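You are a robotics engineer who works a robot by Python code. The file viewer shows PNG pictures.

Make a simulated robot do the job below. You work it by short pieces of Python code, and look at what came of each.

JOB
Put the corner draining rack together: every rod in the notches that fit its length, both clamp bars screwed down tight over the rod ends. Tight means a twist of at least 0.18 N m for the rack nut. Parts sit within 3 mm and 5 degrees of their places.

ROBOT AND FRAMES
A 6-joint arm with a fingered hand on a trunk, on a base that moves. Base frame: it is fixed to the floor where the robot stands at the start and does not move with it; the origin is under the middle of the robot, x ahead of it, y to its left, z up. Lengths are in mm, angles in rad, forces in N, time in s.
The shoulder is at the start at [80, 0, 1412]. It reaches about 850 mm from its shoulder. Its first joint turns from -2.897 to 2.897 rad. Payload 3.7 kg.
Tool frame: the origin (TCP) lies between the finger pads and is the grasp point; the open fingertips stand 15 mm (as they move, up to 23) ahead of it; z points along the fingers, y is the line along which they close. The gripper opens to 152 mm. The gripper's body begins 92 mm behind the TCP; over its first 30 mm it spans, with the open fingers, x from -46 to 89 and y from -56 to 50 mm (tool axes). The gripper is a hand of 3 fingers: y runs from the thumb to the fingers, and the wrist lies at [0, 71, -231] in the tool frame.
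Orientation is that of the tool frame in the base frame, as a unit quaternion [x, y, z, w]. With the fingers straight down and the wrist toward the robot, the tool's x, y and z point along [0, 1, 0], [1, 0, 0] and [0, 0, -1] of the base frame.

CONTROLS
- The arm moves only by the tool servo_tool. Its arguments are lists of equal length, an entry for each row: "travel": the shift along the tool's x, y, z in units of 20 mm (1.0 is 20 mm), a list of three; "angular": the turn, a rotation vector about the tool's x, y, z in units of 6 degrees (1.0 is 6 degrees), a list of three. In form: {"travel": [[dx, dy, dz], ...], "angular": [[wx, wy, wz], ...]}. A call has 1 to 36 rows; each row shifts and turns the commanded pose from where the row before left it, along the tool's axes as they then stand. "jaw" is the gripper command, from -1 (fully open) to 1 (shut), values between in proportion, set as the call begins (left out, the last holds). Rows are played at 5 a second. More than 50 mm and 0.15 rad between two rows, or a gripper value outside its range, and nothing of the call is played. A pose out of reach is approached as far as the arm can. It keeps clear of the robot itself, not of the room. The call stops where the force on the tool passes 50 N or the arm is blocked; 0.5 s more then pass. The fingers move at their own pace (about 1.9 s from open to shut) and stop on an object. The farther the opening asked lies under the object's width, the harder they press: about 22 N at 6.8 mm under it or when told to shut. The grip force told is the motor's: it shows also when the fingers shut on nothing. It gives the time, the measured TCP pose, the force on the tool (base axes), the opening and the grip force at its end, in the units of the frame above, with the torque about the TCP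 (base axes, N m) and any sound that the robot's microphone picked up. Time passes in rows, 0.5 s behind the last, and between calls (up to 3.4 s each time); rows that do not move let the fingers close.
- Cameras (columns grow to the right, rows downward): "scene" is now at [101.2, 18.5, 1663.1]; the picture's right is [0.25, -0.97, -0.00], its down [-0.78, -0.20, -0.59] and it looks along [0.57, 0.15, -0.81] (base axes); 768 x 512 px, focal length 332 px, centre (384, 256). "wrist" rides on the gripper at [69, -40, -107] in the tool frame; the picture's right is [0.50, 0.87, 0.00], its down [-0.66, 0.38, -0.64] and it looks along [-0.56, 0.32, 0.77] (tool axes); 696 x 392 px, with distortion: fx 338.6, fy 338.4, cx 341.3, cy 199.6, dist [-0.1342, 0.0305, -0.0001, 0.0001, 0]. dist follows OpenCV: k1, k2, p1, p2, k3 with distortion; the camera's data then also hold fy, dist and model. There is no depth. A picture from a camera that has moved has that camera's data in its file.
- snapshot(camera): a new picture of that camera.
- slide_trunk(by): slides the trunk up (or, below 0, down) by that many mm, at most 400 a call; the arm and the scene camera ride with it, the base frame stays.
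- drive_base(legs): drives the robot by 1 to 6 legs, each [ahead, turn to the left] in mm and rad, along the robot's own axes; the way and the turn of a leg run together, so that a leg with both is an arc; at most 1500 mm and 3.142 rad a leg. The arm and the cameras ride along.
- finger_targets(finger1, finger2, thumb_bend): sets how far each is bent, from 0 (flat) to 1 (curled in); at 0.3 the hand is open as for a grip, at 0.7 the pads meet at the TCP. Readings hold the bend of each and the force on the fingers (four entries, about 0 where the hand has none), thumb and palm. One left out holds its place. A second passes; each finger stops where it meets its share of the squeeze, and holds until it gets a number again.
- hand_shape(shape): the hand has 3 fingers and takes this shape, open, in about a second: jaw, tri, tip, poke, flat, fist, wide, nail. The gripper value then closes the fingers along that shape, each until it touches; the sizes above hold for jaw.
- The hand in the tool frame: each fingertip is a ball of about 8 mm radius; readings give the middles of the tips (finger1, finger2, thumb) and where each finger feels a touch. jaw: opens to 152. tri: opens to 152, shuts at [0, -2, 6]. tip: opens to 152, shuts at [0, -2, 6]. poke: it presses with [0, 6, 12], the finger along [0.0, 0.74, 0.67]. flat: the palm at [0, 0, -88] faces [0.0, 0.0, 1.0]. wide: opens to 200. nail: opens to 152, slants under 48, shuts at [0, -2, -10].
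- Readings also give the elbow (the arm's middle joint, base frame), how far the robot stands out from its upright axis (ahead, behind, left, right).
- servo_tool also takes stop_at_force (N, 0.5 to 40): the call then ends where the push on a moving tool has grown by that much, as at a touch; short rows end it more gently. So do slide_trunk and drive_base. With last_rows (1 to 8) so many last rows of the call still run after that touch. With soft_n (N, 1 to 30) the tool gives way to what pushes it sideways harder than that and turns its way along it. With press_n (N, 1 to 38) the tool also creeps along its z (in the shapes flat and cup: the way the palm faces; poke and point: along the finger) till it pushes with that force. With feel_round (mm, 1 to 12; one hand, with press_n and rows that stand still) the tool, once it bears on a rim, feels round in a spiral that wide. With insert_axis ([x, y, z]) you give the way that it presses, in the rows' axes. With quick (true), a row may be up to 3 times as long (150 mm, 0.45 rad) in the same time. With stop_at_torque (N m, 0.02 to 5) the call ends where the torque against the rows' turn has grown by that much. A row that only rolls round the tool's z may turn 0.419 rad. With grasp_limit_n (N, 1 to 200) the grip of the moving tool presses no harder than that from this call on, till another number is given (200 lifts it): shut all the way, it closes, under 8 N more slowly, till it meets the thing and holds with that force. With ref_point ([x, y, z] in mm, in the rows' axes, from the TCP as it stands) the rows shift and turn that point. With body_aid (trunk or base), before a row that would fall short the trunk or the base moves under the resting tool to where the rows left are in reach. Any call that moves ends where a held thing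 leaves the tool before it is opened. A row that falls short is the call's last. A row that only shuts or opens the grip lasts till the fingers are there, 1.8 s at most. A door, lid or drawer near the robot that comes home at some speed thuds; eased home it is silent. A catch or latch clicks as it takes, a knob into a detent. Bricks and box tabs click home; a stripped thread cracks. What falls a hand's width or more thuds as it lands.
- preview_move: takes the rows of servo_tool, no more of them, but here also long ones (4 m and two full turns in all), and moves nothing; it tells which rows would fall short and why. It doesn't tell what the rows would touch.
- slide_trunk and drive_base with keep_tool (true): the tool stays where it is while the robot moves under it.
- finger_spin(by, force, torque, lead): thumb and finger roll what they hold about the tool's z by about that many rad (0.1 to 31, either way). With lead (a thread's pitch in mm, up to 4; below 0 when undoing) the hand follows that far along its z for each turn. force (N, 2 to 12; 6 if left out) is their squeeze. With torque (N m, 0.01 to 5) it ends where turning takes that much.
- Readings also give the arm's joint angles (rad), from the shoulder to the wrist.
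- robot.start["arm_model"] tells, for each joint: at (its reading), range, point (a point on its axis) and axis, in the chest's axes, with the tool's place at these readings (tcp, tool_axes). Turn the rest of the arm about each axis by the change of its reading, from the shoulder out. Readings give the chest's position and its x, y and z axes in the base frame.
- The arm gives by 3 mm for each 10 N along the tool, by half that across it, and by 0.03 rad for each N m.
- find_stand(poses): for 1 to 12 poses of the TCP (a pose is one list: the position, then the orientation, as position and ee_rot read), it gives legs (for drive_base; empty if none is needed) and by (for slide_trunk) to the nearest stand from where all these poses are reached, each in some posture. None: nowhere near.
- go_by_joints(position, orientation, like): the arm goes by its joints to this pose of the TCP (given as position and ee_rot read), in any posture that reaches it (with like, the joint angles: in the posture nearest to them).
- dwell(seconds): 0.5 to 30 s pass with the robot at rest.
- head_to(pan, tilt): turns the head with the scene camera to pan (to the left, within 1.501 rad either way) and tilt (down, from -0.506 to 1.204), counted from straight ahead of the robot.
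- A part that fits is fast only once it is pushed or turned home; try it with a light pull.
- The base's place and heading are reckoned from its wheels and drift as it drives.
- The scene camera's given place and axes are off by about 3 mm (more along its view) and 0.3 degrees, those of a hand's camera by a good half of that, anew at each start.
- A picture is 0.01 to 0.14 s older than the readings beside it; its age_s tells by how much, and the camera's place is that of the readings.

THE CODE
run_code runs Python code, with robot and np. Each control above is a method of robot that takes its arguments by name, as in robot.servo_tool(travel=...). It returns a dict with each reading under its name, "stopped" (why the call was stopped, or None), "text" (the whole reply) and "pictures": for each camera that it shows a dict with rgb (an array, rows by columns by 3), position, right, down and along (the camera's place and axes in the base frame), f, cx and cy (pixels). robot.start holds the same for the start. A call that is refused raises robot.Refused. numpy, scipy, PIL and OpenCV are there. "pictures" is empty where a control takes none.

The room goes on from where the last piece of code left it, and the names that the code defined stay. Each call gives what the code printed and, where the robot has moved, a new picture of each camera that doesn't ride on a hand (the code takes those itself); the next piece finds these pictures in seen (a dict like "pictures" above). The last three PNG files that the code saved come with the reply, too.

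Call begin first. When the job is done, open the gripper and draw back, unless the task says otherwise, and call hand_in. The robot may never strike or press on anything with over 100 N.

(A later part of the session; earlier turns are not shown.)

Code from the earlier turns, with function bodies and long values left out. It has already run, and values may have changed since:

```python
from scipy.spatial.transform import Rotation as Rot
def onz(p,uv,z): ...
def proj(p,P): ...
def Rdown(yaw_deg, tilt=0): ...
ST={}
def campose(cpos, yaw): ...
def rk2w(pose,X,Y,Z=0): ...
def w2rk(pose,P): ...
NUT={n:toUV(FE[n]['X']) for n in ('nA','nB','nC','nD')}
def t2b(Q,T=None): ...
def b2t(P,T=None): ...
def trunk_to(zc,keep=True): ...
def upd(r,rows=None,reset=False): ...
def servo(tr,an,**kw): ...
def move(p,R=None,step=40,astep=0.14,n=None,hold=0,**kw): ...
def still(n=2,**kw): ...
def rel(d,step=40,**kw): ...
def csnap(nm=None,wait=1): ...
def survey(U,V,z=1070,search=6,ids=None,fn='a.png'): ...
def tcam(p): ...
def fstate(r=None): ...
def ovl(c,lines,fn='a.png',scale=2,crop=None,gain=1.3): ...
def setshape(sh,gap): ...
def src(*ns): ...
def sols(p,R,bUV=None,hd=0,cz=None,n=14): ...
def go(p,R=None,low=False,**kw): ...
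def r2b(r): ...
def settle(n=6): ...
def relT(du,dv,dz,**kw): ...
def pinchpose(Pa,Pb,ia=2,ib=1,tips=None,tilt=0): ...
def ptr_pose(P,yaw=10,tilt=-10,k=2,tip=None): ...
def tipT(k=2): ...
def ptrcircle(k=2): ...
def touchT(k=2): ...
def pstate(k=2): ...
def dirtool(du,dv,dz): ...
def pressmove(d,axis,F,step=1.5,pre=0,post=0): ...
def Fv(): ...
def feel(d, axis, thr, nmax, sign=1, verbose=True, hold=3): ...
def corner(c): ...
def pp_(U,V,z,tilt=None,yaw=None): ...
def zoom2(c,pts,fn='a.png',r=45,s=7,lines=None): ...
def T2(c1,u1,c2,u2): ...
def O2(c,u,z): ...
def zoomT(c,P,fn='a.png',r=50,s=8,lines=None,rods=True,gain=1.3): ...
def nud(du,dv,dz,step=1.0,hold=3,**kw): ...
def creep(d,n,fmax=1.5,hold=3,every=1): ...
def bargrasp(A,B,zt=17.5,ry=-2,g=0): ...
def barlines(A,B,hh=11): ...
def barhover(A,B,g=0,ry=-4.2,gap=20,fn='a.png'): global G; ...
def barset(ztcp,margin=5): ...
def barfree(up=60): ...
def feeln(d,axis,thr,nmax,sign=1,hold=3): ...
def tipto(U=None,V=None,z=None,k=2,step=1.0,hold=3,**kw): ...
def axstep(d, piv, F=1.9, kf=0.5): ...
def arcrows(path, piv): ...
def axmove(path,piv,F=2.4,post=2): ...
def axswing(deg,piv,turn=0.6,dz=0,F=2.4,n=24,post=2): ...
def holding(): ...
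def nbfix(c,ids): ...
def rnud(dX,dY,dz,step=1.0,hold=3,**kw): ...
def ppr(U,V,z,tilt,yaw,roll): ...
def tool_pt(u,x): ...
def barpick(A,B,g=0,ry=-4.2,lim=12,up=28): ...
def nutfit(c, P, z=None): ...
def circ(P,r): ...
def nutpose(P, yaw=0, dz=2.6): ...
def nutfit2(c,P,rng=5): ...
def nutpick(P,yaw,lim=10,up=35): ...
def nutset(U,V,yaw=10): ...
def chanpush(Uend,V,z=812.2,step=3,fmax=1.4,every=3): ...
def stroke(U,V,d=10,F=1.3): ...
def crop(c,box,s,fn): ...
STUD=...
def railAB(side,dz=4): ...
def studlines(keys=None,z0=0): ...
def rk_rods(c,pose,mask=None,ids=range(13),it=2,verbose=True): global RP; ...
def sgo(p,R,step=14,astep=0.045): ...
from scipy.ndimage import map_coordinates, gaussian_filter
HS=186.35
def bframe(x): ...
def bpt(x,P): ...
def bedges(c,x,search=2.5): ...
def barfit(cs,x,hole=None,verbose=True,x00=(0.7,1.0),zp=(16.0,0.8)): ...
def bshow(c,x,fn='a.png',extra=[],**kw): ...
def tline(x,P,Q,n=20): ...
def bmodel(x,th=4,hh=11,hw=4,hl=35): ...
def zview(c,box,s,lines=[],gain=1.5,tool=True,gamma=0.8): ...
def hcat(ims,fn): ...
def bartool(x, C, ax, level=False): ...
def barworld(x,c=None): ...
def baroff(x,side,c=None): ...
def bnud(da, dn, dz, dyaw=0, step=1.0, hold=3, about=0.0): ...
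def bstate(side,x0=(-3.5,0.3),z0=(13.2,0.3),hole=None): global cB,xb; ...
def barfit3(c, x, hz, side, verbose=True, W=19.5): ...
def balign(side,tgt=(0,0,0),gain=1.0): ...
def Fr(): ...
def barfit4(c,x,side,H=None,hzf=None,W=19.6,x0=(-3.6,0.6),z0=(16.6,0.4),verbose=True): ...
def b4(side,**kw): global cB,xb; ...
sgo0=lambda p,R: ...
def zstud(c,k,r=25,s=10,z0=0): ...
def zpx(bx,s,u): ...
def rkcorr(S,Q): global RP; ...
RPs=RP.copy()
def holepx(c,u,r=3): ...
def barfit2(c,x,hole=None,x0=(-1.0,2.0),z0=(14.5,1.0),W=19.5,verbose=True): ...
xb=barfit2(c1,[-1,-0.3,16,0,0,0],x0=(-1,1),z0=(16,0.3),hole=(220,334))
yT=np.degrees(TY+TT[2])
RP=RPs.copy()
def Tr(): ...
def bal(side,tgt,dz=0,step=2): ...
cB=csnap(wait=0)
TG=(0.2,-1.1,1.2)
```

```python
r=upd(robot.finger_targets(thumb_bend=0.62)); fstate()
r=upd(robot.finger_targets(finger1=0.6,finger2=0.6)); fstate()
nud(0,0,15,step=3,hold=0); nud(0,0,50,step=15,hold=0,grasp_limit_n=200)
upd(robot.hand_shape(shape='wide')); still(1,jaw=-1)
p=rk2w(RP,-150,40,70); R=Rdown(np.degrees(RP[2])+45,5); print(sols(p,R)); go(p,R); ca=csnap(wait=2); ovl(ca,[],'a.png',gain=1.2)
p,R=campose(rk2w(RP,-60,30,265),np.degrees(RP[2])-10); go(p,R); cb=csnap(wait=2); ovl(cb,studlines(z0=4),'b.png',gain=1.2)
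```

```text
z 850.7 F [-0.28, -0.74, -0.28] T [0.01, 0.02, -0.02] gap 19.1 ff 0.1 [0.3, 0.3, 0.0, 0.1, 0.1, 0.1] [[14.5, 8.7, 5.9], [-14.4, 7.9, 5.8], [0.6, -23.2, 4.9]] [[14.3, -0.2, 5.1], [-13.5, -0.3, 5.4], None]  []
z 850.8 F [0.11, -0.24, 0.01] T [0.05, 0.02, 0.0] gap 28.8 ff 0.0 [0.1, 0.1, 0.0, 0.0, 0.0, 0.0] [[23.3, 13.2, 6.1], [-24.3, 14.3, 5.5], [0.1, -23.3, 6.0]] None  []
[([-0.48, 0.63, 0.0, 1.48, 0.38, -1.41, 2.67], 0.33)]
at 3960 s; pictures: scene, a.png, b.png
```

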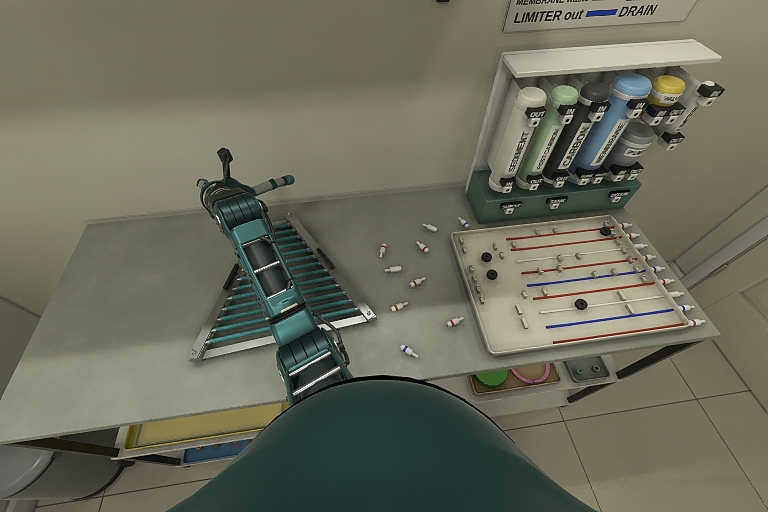

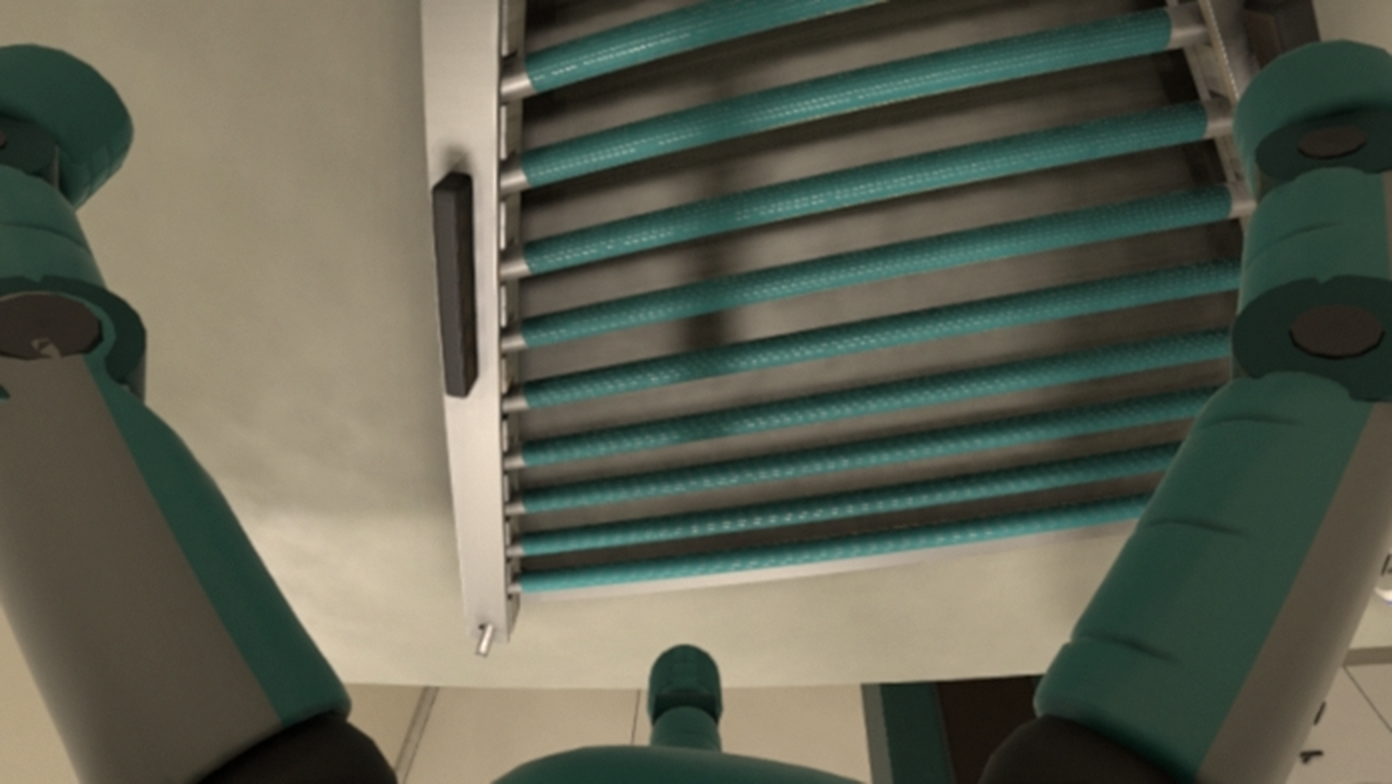

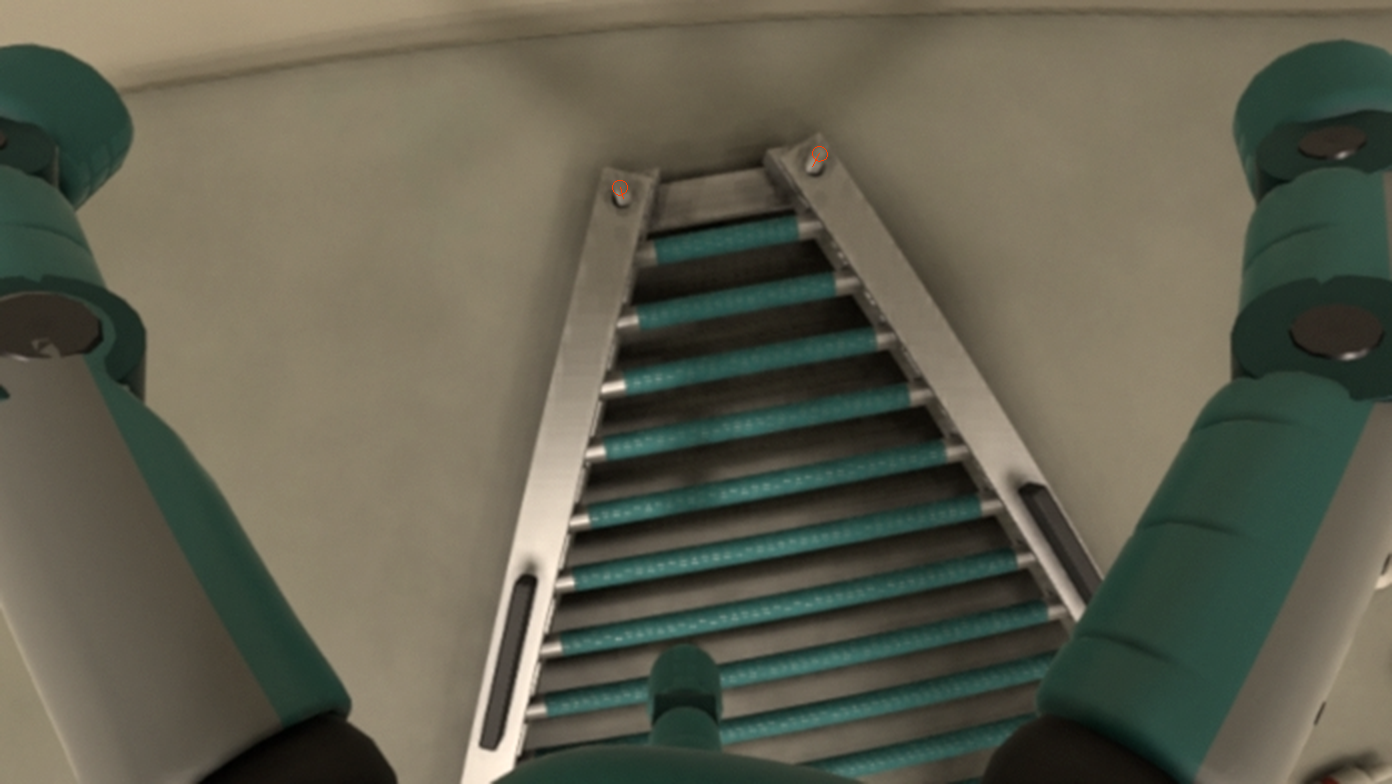

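```python
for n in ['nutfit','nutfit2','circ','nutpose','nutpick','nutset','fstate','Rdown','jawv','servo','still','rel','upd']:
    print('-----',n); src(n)
print(NUT)
go(t2b([720,420,960]),Rdown(yT+40,15)); trunk_to(1300); go(t2b([680,150,960]),Rdown(yT+10,15))
c=survey(720,-20,z=1075,search=6,fn='a.png')
```

```text
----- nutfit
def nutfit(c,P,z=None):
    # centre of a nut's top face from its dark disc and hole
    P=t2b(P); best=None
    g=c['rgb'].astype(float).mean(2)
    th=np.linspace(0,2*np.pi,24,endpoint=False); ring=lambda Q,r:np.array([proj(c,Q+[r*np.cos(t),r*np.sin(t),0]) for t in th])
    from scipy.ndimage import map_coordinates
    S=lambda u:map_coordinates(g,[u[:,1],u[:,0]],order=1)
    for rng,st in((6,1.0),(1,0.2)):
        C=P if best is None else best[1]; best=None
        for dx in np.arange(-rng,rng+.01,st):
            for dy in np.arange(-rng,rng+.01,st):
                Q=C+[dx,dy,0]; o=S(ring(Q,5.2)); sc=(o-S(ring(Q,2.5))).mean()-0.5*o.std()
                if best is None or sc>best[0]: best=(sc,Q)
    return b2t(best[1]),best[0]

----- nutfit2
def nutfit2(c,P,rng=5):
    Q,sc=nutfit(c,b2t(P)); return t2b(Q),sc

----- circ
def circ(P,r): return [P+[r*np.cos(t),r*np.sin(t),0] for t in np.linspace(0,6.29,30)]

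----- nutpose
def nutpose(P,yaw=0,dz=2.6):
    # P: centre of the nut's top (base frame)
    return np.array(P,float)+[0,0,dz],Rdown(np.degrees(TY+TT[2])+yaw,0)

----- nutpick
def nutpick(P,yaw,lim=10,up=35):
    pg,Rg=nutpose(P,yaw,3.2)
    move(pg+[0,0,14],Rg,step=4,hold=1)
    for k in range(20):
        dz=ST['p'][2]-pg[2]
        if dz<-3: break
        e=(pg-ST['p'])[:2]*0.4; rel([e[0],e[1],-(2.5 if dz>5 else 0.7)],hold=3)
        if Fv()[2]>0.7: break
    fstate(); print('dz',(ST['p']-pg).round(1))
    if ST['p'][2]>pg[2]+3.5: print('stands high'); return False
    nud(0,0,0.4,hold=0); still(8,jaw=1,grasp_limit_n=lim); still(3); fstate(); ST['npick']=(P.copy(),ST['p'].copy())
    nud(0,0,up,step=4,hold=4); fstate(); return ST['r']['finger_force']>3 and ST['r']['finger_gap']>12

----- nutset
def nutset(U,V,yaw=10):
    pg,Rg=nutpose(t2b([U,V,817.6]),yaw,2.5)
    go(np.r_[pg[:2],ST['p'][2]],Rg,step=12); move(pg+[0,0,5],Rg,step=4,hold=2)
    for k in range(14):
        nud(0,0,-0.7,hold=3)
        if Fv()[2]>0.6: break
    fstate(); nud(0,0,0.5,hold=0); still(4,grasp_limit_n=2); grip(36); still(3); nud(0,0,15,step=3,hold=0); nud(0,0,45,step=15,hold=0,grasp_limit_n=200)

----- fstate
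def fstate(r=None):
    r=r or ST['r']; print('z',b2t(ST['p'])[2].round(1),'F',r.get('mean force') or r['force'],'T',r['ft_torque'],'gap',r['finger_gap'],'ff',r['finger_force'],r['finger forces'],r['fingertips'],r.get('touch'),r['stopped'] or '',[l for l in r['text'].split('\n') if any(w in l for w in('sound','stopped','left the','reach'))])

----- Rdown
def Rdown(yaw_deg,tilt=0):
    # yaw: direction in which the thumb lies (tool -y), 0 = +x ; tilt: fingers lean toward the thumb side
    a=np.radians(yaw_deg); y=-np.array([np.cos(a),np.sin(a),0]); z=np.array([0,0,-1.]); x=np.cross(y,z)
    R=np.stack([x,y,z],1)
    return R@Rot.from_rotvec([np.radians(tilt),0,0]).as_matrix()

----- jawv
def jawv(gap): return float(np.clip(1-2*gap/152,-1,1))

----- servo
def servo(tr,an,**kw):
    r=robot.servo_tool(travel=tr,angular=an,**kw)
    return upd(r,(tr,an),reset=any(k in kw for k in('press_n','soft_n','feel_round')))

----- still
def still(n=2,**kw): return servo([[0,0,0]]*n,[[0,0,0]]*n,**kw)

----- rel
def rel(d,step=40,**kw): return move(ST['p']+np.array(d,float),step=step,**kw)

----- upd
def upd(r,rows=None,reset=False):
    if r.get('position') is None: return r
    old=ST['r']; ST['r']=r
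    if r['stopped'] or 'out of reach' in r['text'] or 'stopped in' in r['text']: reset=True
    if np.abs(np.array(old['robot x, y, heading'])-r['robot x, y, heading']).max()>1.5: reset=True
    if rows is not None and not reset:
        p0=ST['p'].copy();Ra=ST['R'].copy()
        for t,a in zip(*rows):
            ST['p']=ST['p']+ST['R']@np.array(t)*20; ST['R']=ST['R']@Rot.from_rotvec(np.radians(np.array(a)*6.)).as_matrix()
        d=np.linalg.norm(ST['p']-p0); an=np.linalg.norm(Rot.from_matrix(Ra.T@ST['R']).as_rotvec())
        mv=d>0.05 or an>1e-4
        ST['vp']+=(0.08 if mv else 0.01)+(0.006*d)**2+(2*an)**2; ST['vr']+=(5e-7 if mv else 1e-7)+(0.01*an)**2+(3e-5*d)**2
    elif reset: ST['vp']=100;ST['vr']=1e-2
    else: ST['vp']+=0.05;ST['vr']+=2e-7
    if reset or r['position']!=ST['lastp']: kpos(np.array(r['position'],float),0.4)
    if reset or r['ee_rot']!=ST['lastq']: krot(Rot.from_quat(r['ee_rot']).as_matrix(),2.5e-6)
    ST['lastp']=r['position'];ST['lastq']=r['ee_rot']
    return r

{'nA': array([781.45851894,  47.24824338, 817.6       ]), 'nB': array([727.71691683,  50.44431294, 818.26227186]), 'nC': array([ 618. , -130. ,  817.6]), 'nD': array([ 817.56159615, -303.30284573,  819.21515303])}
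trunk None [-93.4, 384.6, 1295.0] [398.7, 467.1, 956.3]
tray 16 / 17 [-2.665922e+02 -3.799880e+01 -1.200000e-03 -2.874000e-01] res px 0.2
at 3968 s; pictures: scene, a.png
```

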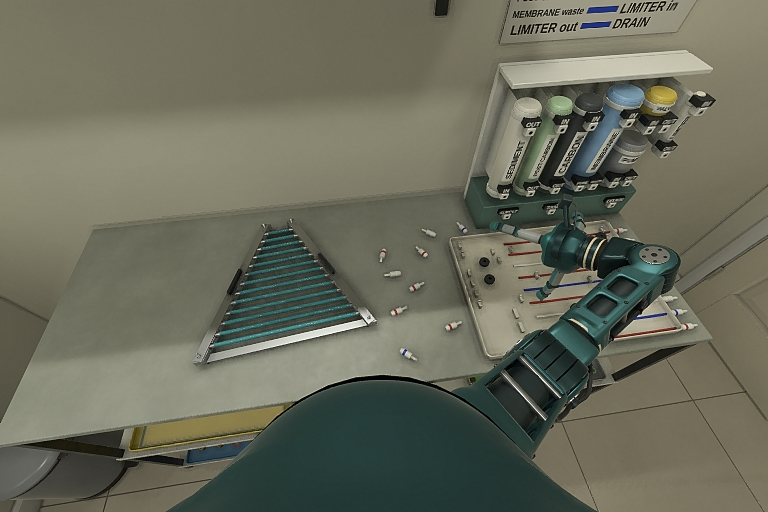

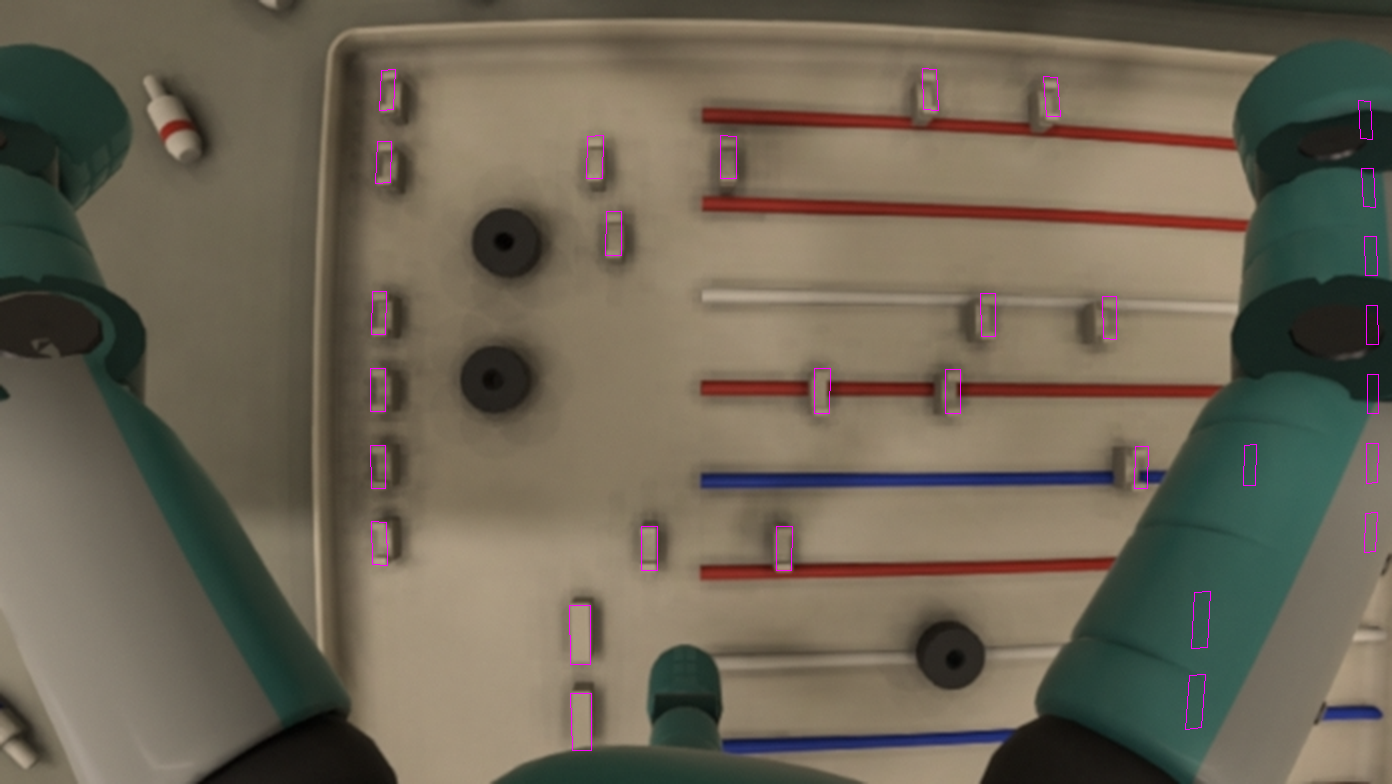

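```python
for k in ('nA','nB','nC'):
    Q,sc=nutfit(c,np.r_[NUT[k][:2],817.0]); print(k,Q.round(1),round(sc,1)); NUT[k]=Q
def nuthover(P,yaw,fn='a.png'):
    pg,Rg=nutpose(P,yaw,3.2)
    if ST['p'][2]<880: rel([0,0,885-ST['p'][2]])
    go(pg+[0,0,75],Rg); still(1,grasp_limit_n=200); setshape('tip',36)
    go(pg+[0,0,30],Rg,step=15); c=csnap(wait=2); Q,sc=nutfit2(c,P); print('nut moved',(Q-P).round(1),round(sc,1))
    ovl(c,[circ(Q,13),circ(Q,4),circ(Q-[0,0,13],13)],fn,gain=1.4); return Q,c
Q,c=nuthover(t2b(NUT['nB']),15); fstate()
```

```text
nA [781.3  47.5 817. ] 29.4
nB [727.6  51.1 817. ] 18.2
nC [ 617.6 -130.3  817. ] 25.9
nut moved [-0.8  0.4  0. ] 24.6
z 851.3 F [0.59, 0.02, 0.07] T [0.01, -0.02, 0.01] gap 36.2 ff 0.0 [0.1, 0.0, 0.0, 0.0, 0.0, 0.1] [[23.2, 12.9, 5.6], [-22.0, 12.8, 6.3], [0.2, -26.0, 5.6]] None  []
at 3976 s; pictures: scene, a.png
```

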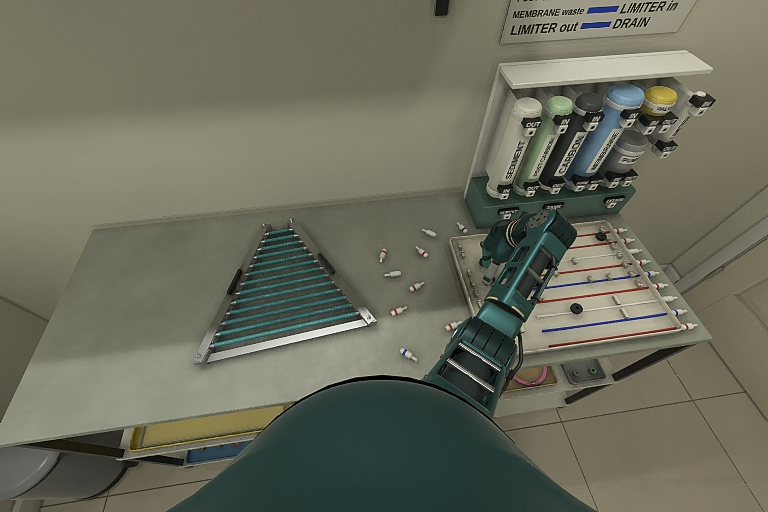

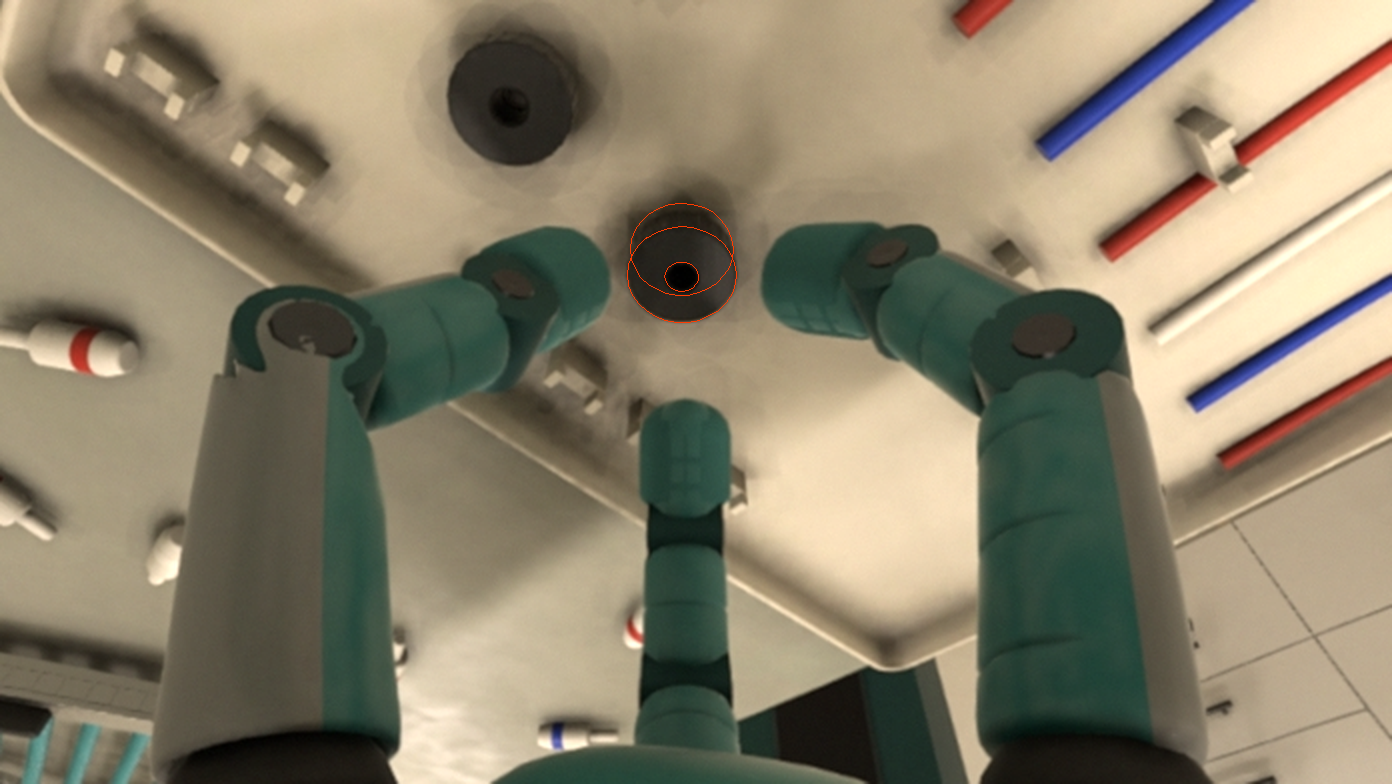

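```python
ok=nutpick(Q+[0,0,0.5],15,lim=10,up=35); print(ok)
c=csnap(wait=1); zview(c,(270,110,410,240),6,[],gain=2.0).save('a.png'); print(ST['r']['bend'],ST['r']["joints allow a turn about the tool's z of"])
```

```text
z 819.0 F [-0.08, 0.38, 1.54] T [-0.01, 0.04, 0.06] gap 36.7 ff 0.1 [0.9, 0.6, 0.0, 0.0, 0.1, 0.0] [[21.7, 12.5, 5.3], [-22.0, 12.8, 6.3], [0.2, -26.0, 5.6]] [[22.1, 11.8, 16.2], [-21.2, 12.3, 15.7], None]  []
dz [-0.2 -0.2 -1.7]
z 819.3 F [0.01, 0.19, 0.01] T [0.01, -0.02, 0.01] gap 23.8 ff 10.6 [7.8, 8.1, 0.0, 0.1, 7.5, 0.0] [[15.9, 9.3, 6.5], [-17.5, 10.5, 5.9], [-0.7, -18.0, 5.0]] [[11.3, 7.2, 6.5], [-12.3, 7.6, 5.6], [-0.3, -13.0, 5.3]]  []
z 854.3 F [-0.18, -0.08, -0.22] T [-0.02, 0.01, 0.01] gap 23.8 ff 10.2 [7.7, 8.0, 0.0, 0.1, 7.6, 0.1] [[15.9, 9.3, 6.5], [-17.5, 10.5, 5.9], [-0.7, -18.0, 5.0]] [[11.0, 6.8, 4.7], [-11.4, 7.0, 6.1], [0.3, -12.6, 4.5]]  []
True
[0.65, 0.65, 0.64] [0.698, -0.873]
at 3996 s; pictures: scene, a.png
```

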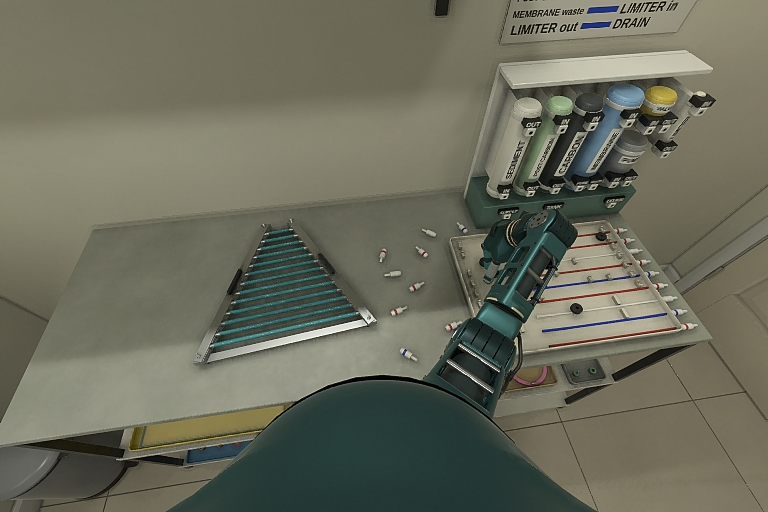

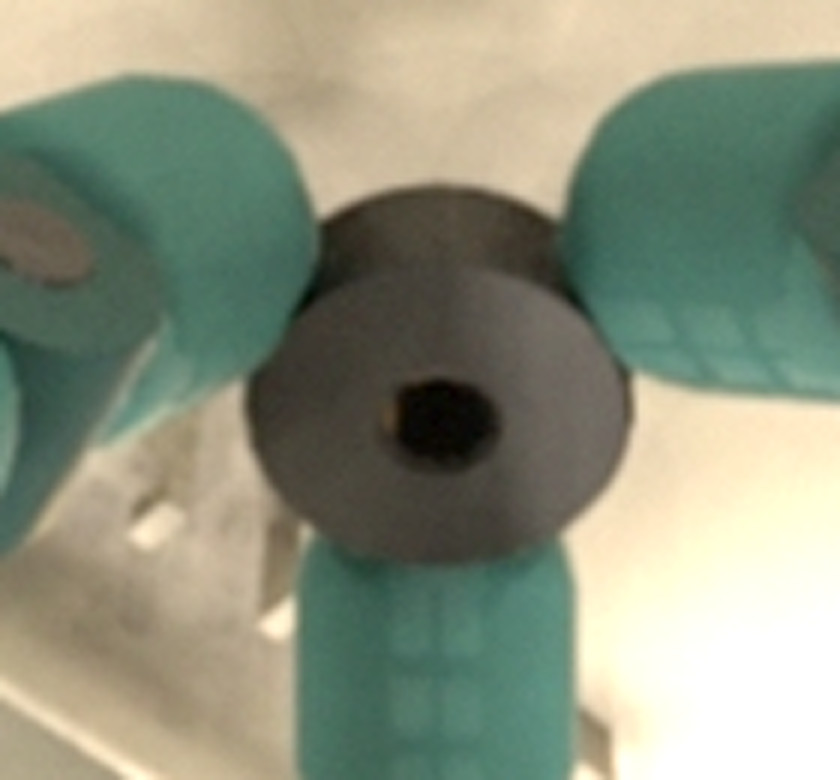

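```python
NUT.pop('nB',None)
def nutin(c,z=2.0,x=(0,0.5),verbose=True):
    # fit the top face's rim and hole and the bottom rim in the tool frame
    tc=tcam(c); g=gaussian_filter(c['rgb'].astype(float).mean(2),0.6); S=lambda P:map_coordinates(g,proj(tc,P)[:,::-1].T,order=1)
    def ring(C,r,a): return np.array(C)+r*np.stack([np.cos(a),np.sin(a),0*a],1)
    th=np.linspace(0,2*np.pi,24,endpoint=False); best=None
    for rng,st in((3,0.5),(0.5,0.1)):
        C=np.array([x[0],x[1],z]) if best is None else best[1]; best=None
        for dx in np.arange(-rng,rng+.01,st):
            for dy in np.arange(-rng,rng+.01,st):
                Q=C+[dx,dy,0]; sc=(S(ring(Q,4.7,th))-S(ring(Q,3.2,th))).mean()
                if best is None or sc>best[0]: best=(sc,Q)
    if verbose: print('nut in hand',best[1].round(2),round(best[0],1))
    return best[1]
NI=nutin(c,2.0); T_=np.array([t for t in ST['r']['touch']]); print(T_.mean(0))
def tcirc(P,r): return [np.array(P)+[r*np.cos(t),r*np.sin(t),0] for t in np.linspace(0,6.29,40)]
zview(c,(270,110,410,240),6,[tcirc(NI,13),tcirc(NI,4),tcirc(NI+[0,0,13],13)],gain=2.0).save('b.png')
RP=RPs.copy(); S=rk2w(RP,*STUD['RN']); print(b2t(S))
for cz in (1300,1350,1400):
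    print(cz,[(yw,[max([s[1] for s in sols(S+[0,0,h],Rdown(yT+yw,0),cz=cz,n=5)] or [None]) for h in (3,60)]) for yw in (15,40,70,100)])
```

```text
nut in hand [-1.2  2.1  2. ] 17.3
[-0.36666667  0.13333333  5.83333333]
[657.76173433 369.70764857 845.15805971]
1300 [(15, [0.18, 0.12]), (40, [0.35, 0.16]), (70, [0.09, None]), (100, [None, None])]
1350 [(15, [0.22, 0.17]), (40, [0.51, 0.33]), (70, [0.22, 0.07]), (100, [None, None])]
1400 [(15, [0.28, 0.22]), (40, [0.67, None]), (70, [0.36, 0.2]), (100, [0.07, None])]
at 3996 s; pictures: b.png
```

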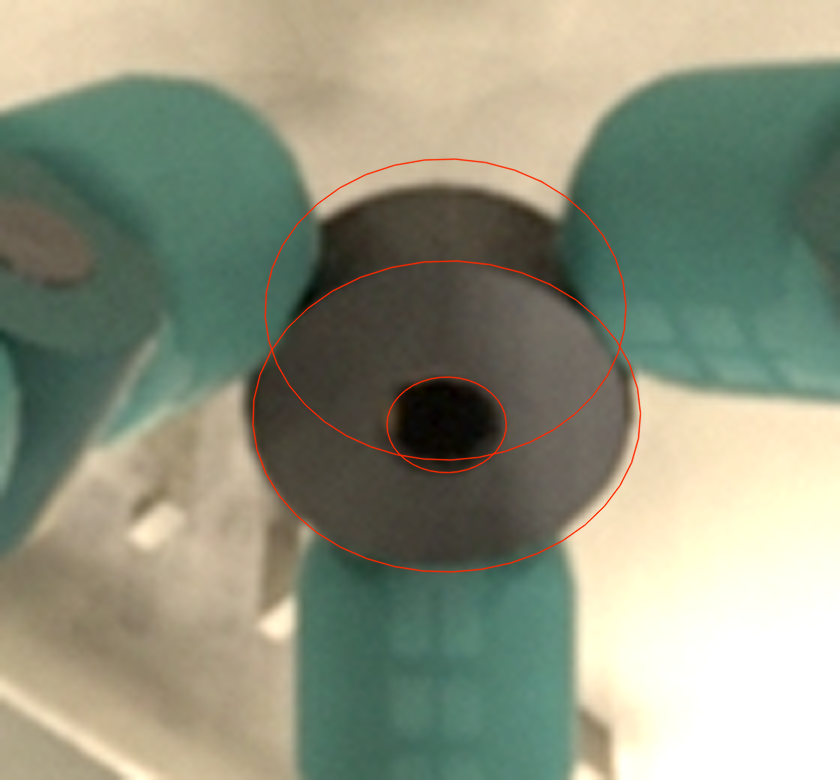

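```python
NI=np.array([-1.0,1.25,1.3])
rel([0,0,895-ST['p'][2]],step=12); go(t2b([690,250,895]),Rdown(yT+30,0),step=25); trunk_to(1410)
def studviews(key,yw,offs=((0,-24,30),(-26,10,30),(26,22,30)),fn='a.png'):
    S=rk2w(RP,*STUD[key]); R=Rdown(yT+yw,0); cs=[]; ims=[]
    for o in offs:
        # o: where the stud top is to lie in the tool frame
        p=S-R@np.array(o,float)*1-[0,0,0]; go(p,R,step=15); c=csnap(wait=3); cs.append(c)
        u=proj(c,S); bx=(int(u[0])-28,int(u[1])-28,int(u[0])+28,int(u[1])+28); c['bx']=bx; print(u.round(1),bx)
        ims.append(zview(c,bx,8,studlines([key],4),tool=False,gain=1.1))
    hcat(ims,fn); return cs
S=rk2w(RP,*STUD['RN']); go(S+[0,0,60],Rdown(yT+55,0),step=20)
cs=studviews('RN',55,offs=((30,-17,34),(45,-40,34),(62,0,34)))
```

```text
trunk None [-92.9, 384.4, 1411.1] [387.4, 295.7, 894.2]
[339.8  63.9] (311, 35, 367, 91)
[309.4   1.4] (281, -27, 337, 29)
Traceback (most recent call last):
  File "code367", line 12, in <module>
    cs=studviews('RN',55,offs=((30,-17,34),(45,-40,34),(62,0,34)))
  File "code367", line 9, in studviews
    ims.append(zview(c,bx,8,studlines([key],4),tool=False,gain=1.1))
               ~~~~~^^^^^^^^^^^^^^^^^^^^^^^^^^^^^^^^^^^^^^^^^^^^^^^
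  File "code326", line 8, in zview
    im=np.ascontiguousarray(cv2.resize(im,None,fx=s,fy=s,interpolation=cv2.INTER_CUBIC)); cc=tcam(c) if tool else c
                            ~~~~~~~~~~^^^^^^^^^^^^^^^^^^^^^^^^^^^^^^^^^^^^^^^^^^^^^^^^^
cv2.error: OpenCV(4.12.0) /io/opencv/modules/imgproc/src/resize.cpp:4208: error: (-215:Assertion failed) !ssize.empty() in function 'resize'
at 4008 s; pictures: scene
```

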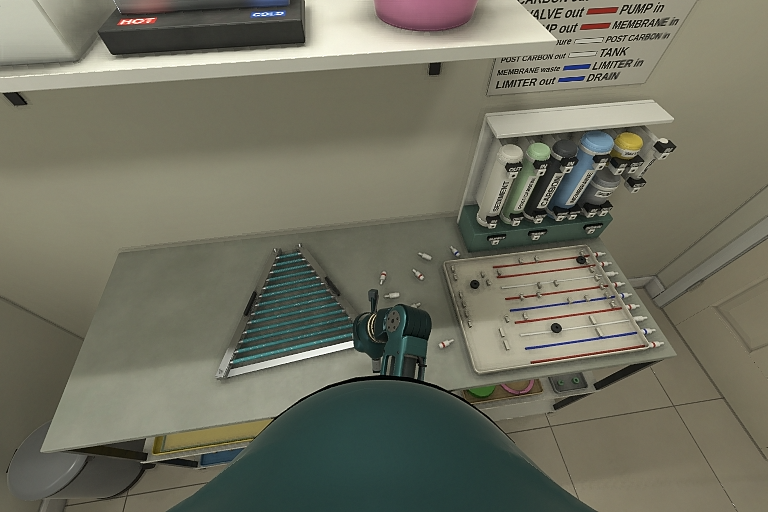

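```python
def studviews(key,views,fn='a.png'):
    S=rk2w(RP,*STUD[key]); cs=[]; ims=[]
    for yw,o in views:
        R=Rdown(yT+yw,0); p=S-R@np.array(o,float); go(p,R,step=15); c=csnap(wait=3); cs.append(c)
        u=proj(c,S); bx=(int(u[0])-28,max(0,int(u[1])-28),int(u[0])+28,int(u[1])+28); c['bx']=bx; print(u.round(1),bx)
        ims.append(zview(c,bx,8,studlines([key],4),tool=False,gain=1.1))
    hcat(ims,fn); return cs
cs=studviews('RN',[(55,(28,-16,26)),(20,(6,-3,40)),(80,(6,-3,40))]); ovl(cs[-1],[],'b.png',gain=1.1)
```

```text
[341.2  76.3] (313, 48, 369, 104)
[343.9 118.2] (315, 90, 371, 146)
[342.4 115. ] (314, 87, 370, 143)
at 4016 s; pictures: scene, a.png, b.png
```

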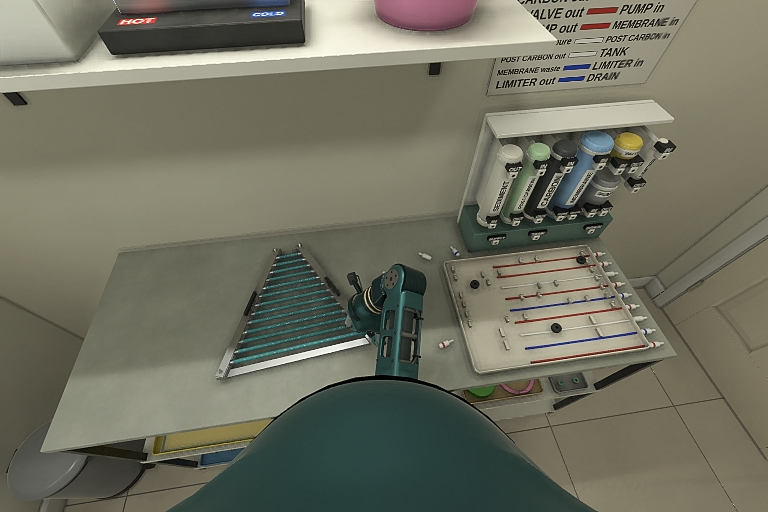

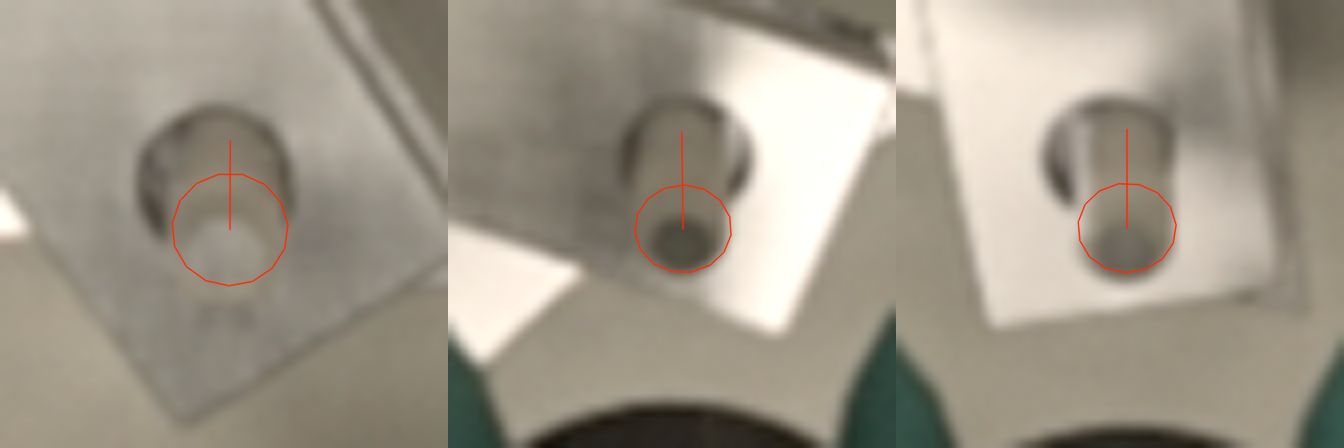

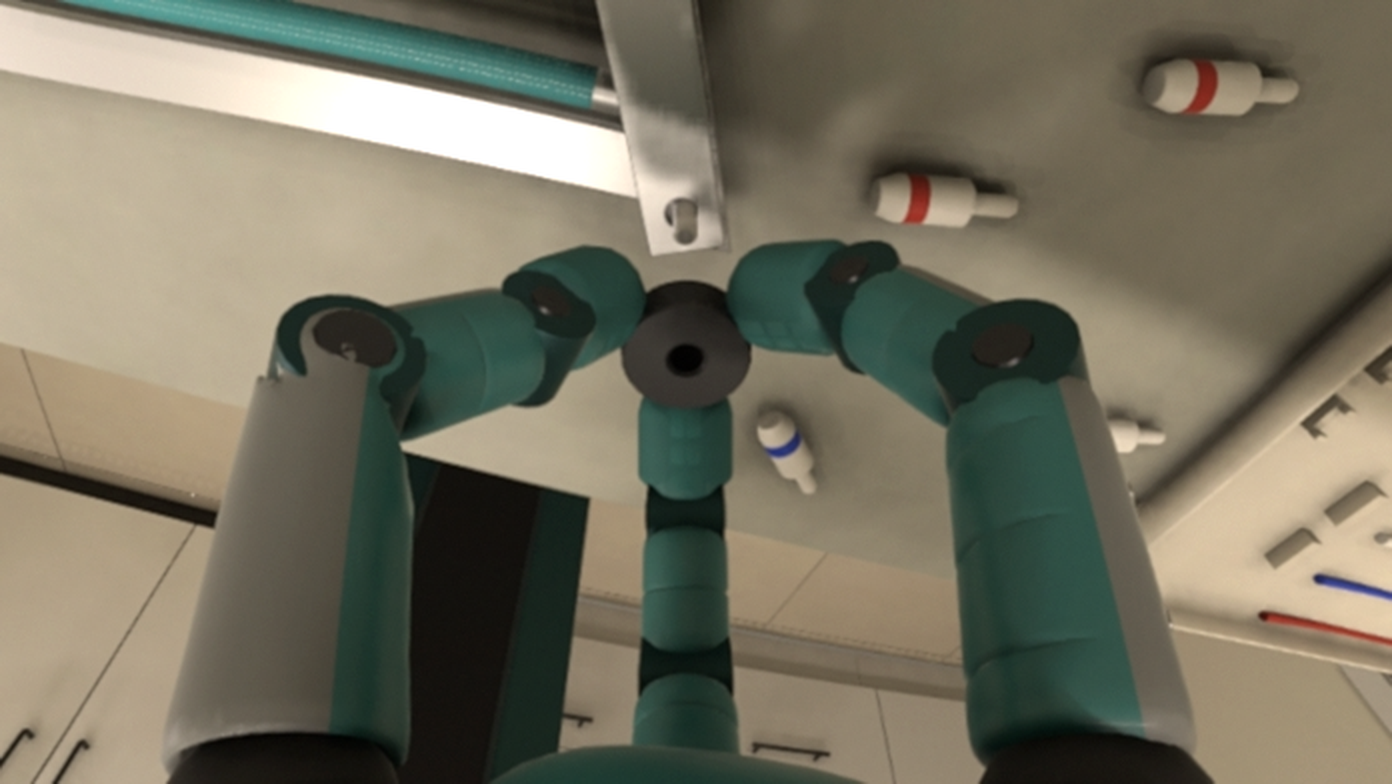

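```python
def studfix(cs,us,z=18):
    P=[onz(c,zpx(c['bx'],8,u),RP[3]+z) for c,u in zip(cs,us)]
    Ms=np.zeros((3,3)); b=np.zeros(3)
    for c,Q in zip(cs,P):
        d=Q-c['position']; d/=np.linalg.norm(d); M=np.eye(3)-np.outer(d,d); Ms+=M; b+=M@c['position']
    print([w2rk(RP,Q).round(1).tolist() for Q in P],'tri',w2rk(RP,np.linalg.solve(Ms,b)).round(1)); return np.mean(P,0)
SP=studfix(cs,[(224,250),(234,243),(230,250)])
def nutoff(): return (ST['p']+ST['R']@NI-SP).round(1)
def Fb(): return np.array(ST['r'].get('mean force') or ST['r']['force'])
R=Rdown(yT+80,0); p=SP-R@NI
move(p+[0,0,22],R,step=5,hold=3); print(nutoff())
move(p+[0,0,18],R,step=2,hold=3); print(nutoff())
for k in range(16):
    e=-nutoff()[:2]*0.5; rel([e[0],e[1],-0.8],hold=3); print(nutoff(),Fb(),ST['r']['ft_torque'])
    if Fb()[2]>1.2: break
c=csnap(wait=0); zview(c,(270,90,410,240),6,[tcirc(NI,13),tcirc(NI,4)],gain=1.8).save('a.png'); fstate()
```

```text
[[-321.4, -187.5, 18.0], [-321.0, -187.3, 18.0], [-321.8, -188.3, 18.0]] tri [-320.5 -187.9   20.3]
[ 0.4 -0.3 21.6]
[ 0.  -0.2 18.1]
[-0.3  0.3 17.6] [-0.07 -0.08 -0.26] [0.0, -0.04, 0.0]
[ 0.1  0.2 16.5] [ 0.21  0.07 -0.11] [0.03, -0.06, 0.01]
[ 0.1  0.  16.2] [-0.06  0.03 -0.14] [0.03, 0.0, 0.02]
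[ 0.3 -0.4 15.6] [ 0.13 -0.05 -0.15] [0.03, -0.01, -0.03]
[ 0.3 -0.5 14.5] [-0.11  0.15 -0.35] [-0.03, -0.01, -0.01]
[ 0.3 -0.5 13.8] [-0.04  0.02 -0.16] [0.0, -0.01, 0.02]
[ 0.4  0.2 12.6] [ 0.14 -0.39 -0.32] [-0.02, 0.01, 0.01]
[-0.  -0.1 11.7] [-0.03  0.    0.16] [-0.01, 0.03, 0.01]
[-0.  -0.1 10.9] [-0.18 -0.16  0.13] [0.0, 0.04, 0.0]
[ 0.4  0.2 10.5] [-0.13  0.04  0.08] [-0.01, 0.03, 0.02]
[0.2 0.1 9.5] [ 0.4  -0.28  0.48] [-0.04, -0.02, -0.01]
[-0.3  0.1  8.8] [ 0.23 -0.06 -0.06] [-0.01, -0.01, -0.02]
[ 0.  -0.2  8. ] [ 0.11 -0.17 -0.3 ] [0.01, 0.02, 0.03]
[ 0.  -0.1  7.2] [-0.28 -0.05  0.09] [0.02, -0.02, 0.0]
[ 0.1 -0.7  6.9] [ 0.23 -0.07  0.12] [-0.08, -0.02, -0.01]
[-0.1 -0.2  5.7] [ 0.33 -2.01  0.14] [0.0, -0.01, 0.0]
z 852.1 F [0.33, -2.01, 0.14] T [0.0, -0.01, 0.0] gap 23.3 ff 10.1 [8.9, 8.7, 0.0, 0.1, 7.8, 0.1] [[15.5, 9.1, 4.6], [-15.9, 9.0, 5.3], [0.2, -18.1, 5.3]] [[11.3, 6.8, 4.7], [-12.6, 5.9, 5.2], [1.7, -12.1, 5.0]]  []
at 4040 s; pictures: scene, a.png
```

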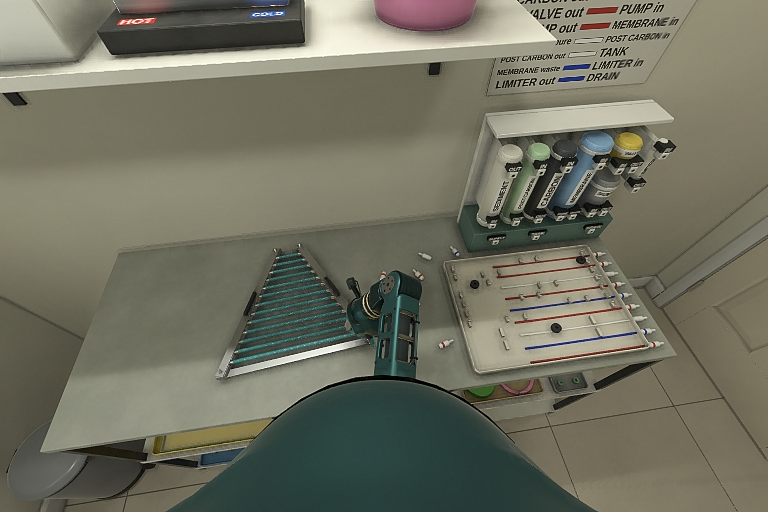

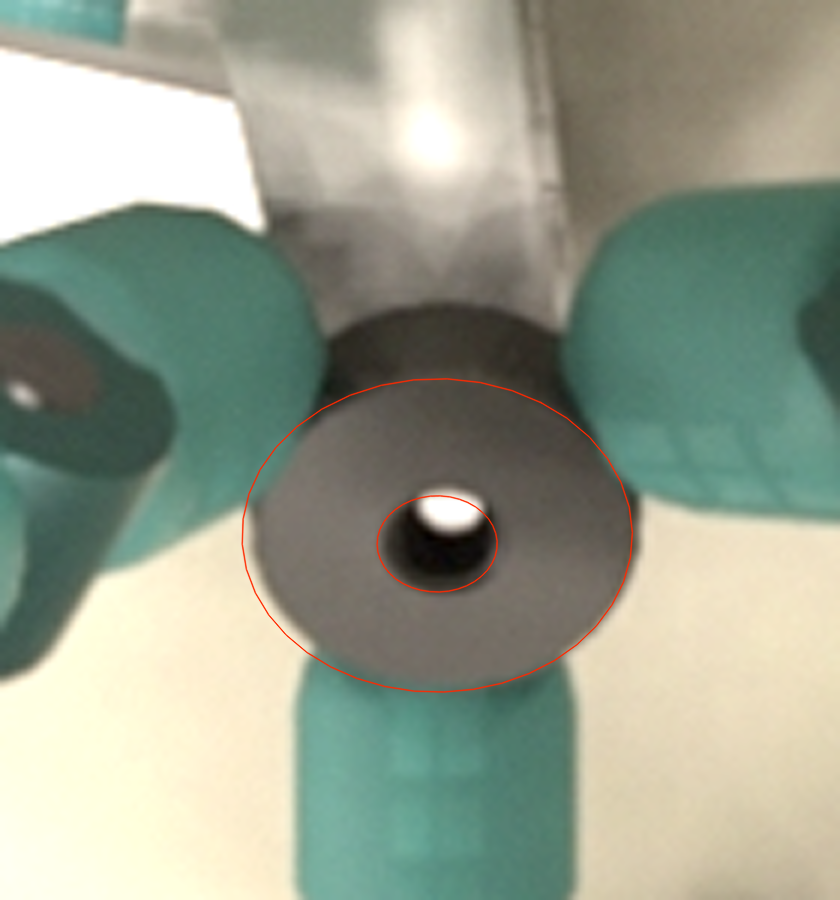

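```python
F=Fb(); rel([0.2*F[0],0.2*F[1],0],hold=3); print(nutoff(),Fb())
for k in range(6):
    F=Fb(); rel([0.2*F[0],0.2*F[1],-0.7],hold=3); print(nutoff(),Fb(),ST['r']['ft_torque'])
    if Fb()[2]>1.5: break
fstate(); print(ST['r']['text'])
```

```text
[-0.1 -0.1  5.4] [ 0.55 -2.18 -0.36]
[-0.1 -0.4  4.8] [ 0.16 -1.05 -0.14] [-0.02, 0.01, 0.02]
[ 0.7 -0.8  4.4] [-0.21 -1.07 -0.18] [0.0, 0.05, -0.02]
[ 1.1 -1.1  4.1] [-0.11 -0.52  1.63] [0.03, 0.0, 0.01]
z 850.5 F [-0.11, -0.52, 1.63] T [0.03, 0.0, 0.01] gap 23.8 ff 10.4 [8.2, 8.4, 0.0, 0.0, 8.9, 0.0] [[15.5, 9.1, 4.6], [-15.9, 9.0, 5.3], [0.2, -18.1, 5.3]] [[11.4, 7.0, 4.5], [-11.8, 5.7, 4.9], [0.2, -11.7, 4.4]]  []
clock: 4045.5
position: [343.2, 410.0, 850.8]
ee_rot: [1.0, -0.025, 0.002, 0.0]
force: [-0.2, 0.1, 2.7]
mean force: [-0.11, -0.52, 1.63]
ft_torque: [0.03, 0.0, 0.01]
finger_gap: 23.8
finger_force: 10.4
shape: tip
bend: [0.65, 0.65, 0.64]
finger forces: [8.2, 8.4, 0.0, 0.0, 8.9, 0.0]
fingertips: [[15.5, 9.1, 4.6], [-15.9, 9.0, 5.3], [0.2, -18.1, 5.3]]
touch: [[11.4, 7.0, 4.5], [-11.8, 5.7, 4.9], [0.2, -11.7, 4.4]]
joint angles: [0.101, 0.161, 0.0, 1.548, 0.703, -1.717, 1.602]
elbow: [76.2, 371.9, 1080.0]
joints allow a turn about the tool's z of: [1.222, -0.524]
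trunk travel left (down, up): [-772.0, 68.0]
robot x, y, heading: [-93.0, 382.5, -0.018]
stands out: [530.0, 268.0, 304.0, 304.0]
chest position: [-93.3, 384.2, 1412.4]
chest axes: [[0.9998, -0.0203, 0.0002], [0.0203, 0.9998, 0.0001], [-0.0002, -0.0001, 1.0]]
head pan, tilt: [0.0, 0.949]
stops so far: 2
at 4045 s; pictures: scene
```

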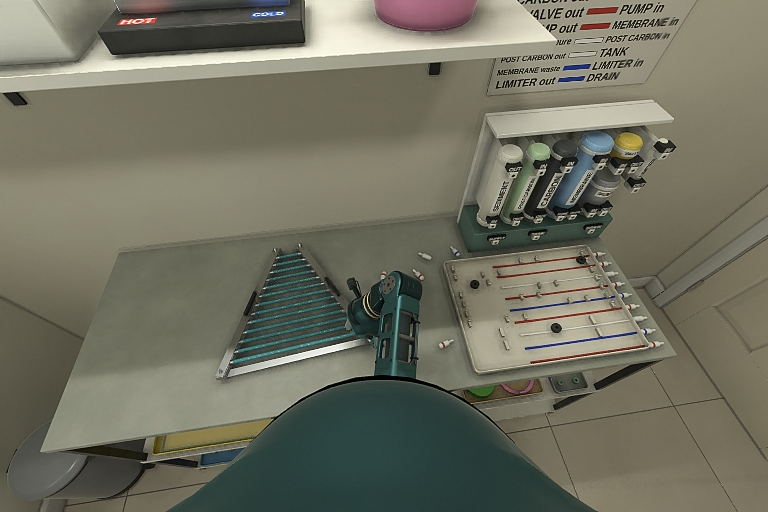

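```python
def axpt(): return ST['p']+ST['R']@NI
def tturn(deg,ref,step=5,hold=2,**kw):
    n=max(1,int(np.ceil(abs(deg)/step))); a=np.radians(deg/n); Q=Rot.from_rotvec([0,0,a]).as_matrix(); ref=np.r_[ref[:2],0]
    tr=[((ref-Q@ref)/20).tolist()]*n+[[0,0,0]]*hold; an=[[0,0,deg/n/6]]*n+[[0,0,0]]*hold
    return servo(tr,an,**kw)
def tstate(tag=''):
    r=ST['r']; print(tag,'ax',(axpt()-SP).round(1),'yaw',round(np.degrees(np.arctan2(-ST['R'][1,1],-ST['R'][0,1]))-yT,1),'F',r.get('mean force') or r['force'],'T',r['ft_torque'],'ff',r['finger forces'],r['stopped'] or '',[l for l in r['text'].split('\n') if any(w in l for w in('sound','stopped','left the','reach'))])
for k in range(3):
    tturn(20,NI,step=4,press_n=2); tstate()
c=csnap(wait=0); zview(c,(270,90,410,240),6,[tcirc(NI,13),tcirc(NI,4)],gain=1.8).save('a.png')
```

```text
ax [ 1.8 -1.1  4.5] yaw 60.0 F [0.32, 0.79, 2.63] T [0.03, -0.02, 0.0] ff [8.7, 8.3, 0.1, 0.0, 9.3, 0.1]  []
 ax [ 1.9 -1.2  3.6] yaw 39.9 F [0.2, 2.18, 1.69] T [-0.01, -0.01, 0.04] ff [8.3, 8.5, 0.1, 0.0, 9.5, 0.0]  []
 ax [ 2.1 -1.   3.4] yaw 20.1 F [0.5, 3.27, 2.38] T [-0.01, 0.03, 0.01] ff [7.6, 8.7, 0.1, 0.0, 9.6, 0.1]  []
at 4051 s; pictures: scene, a.png
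```

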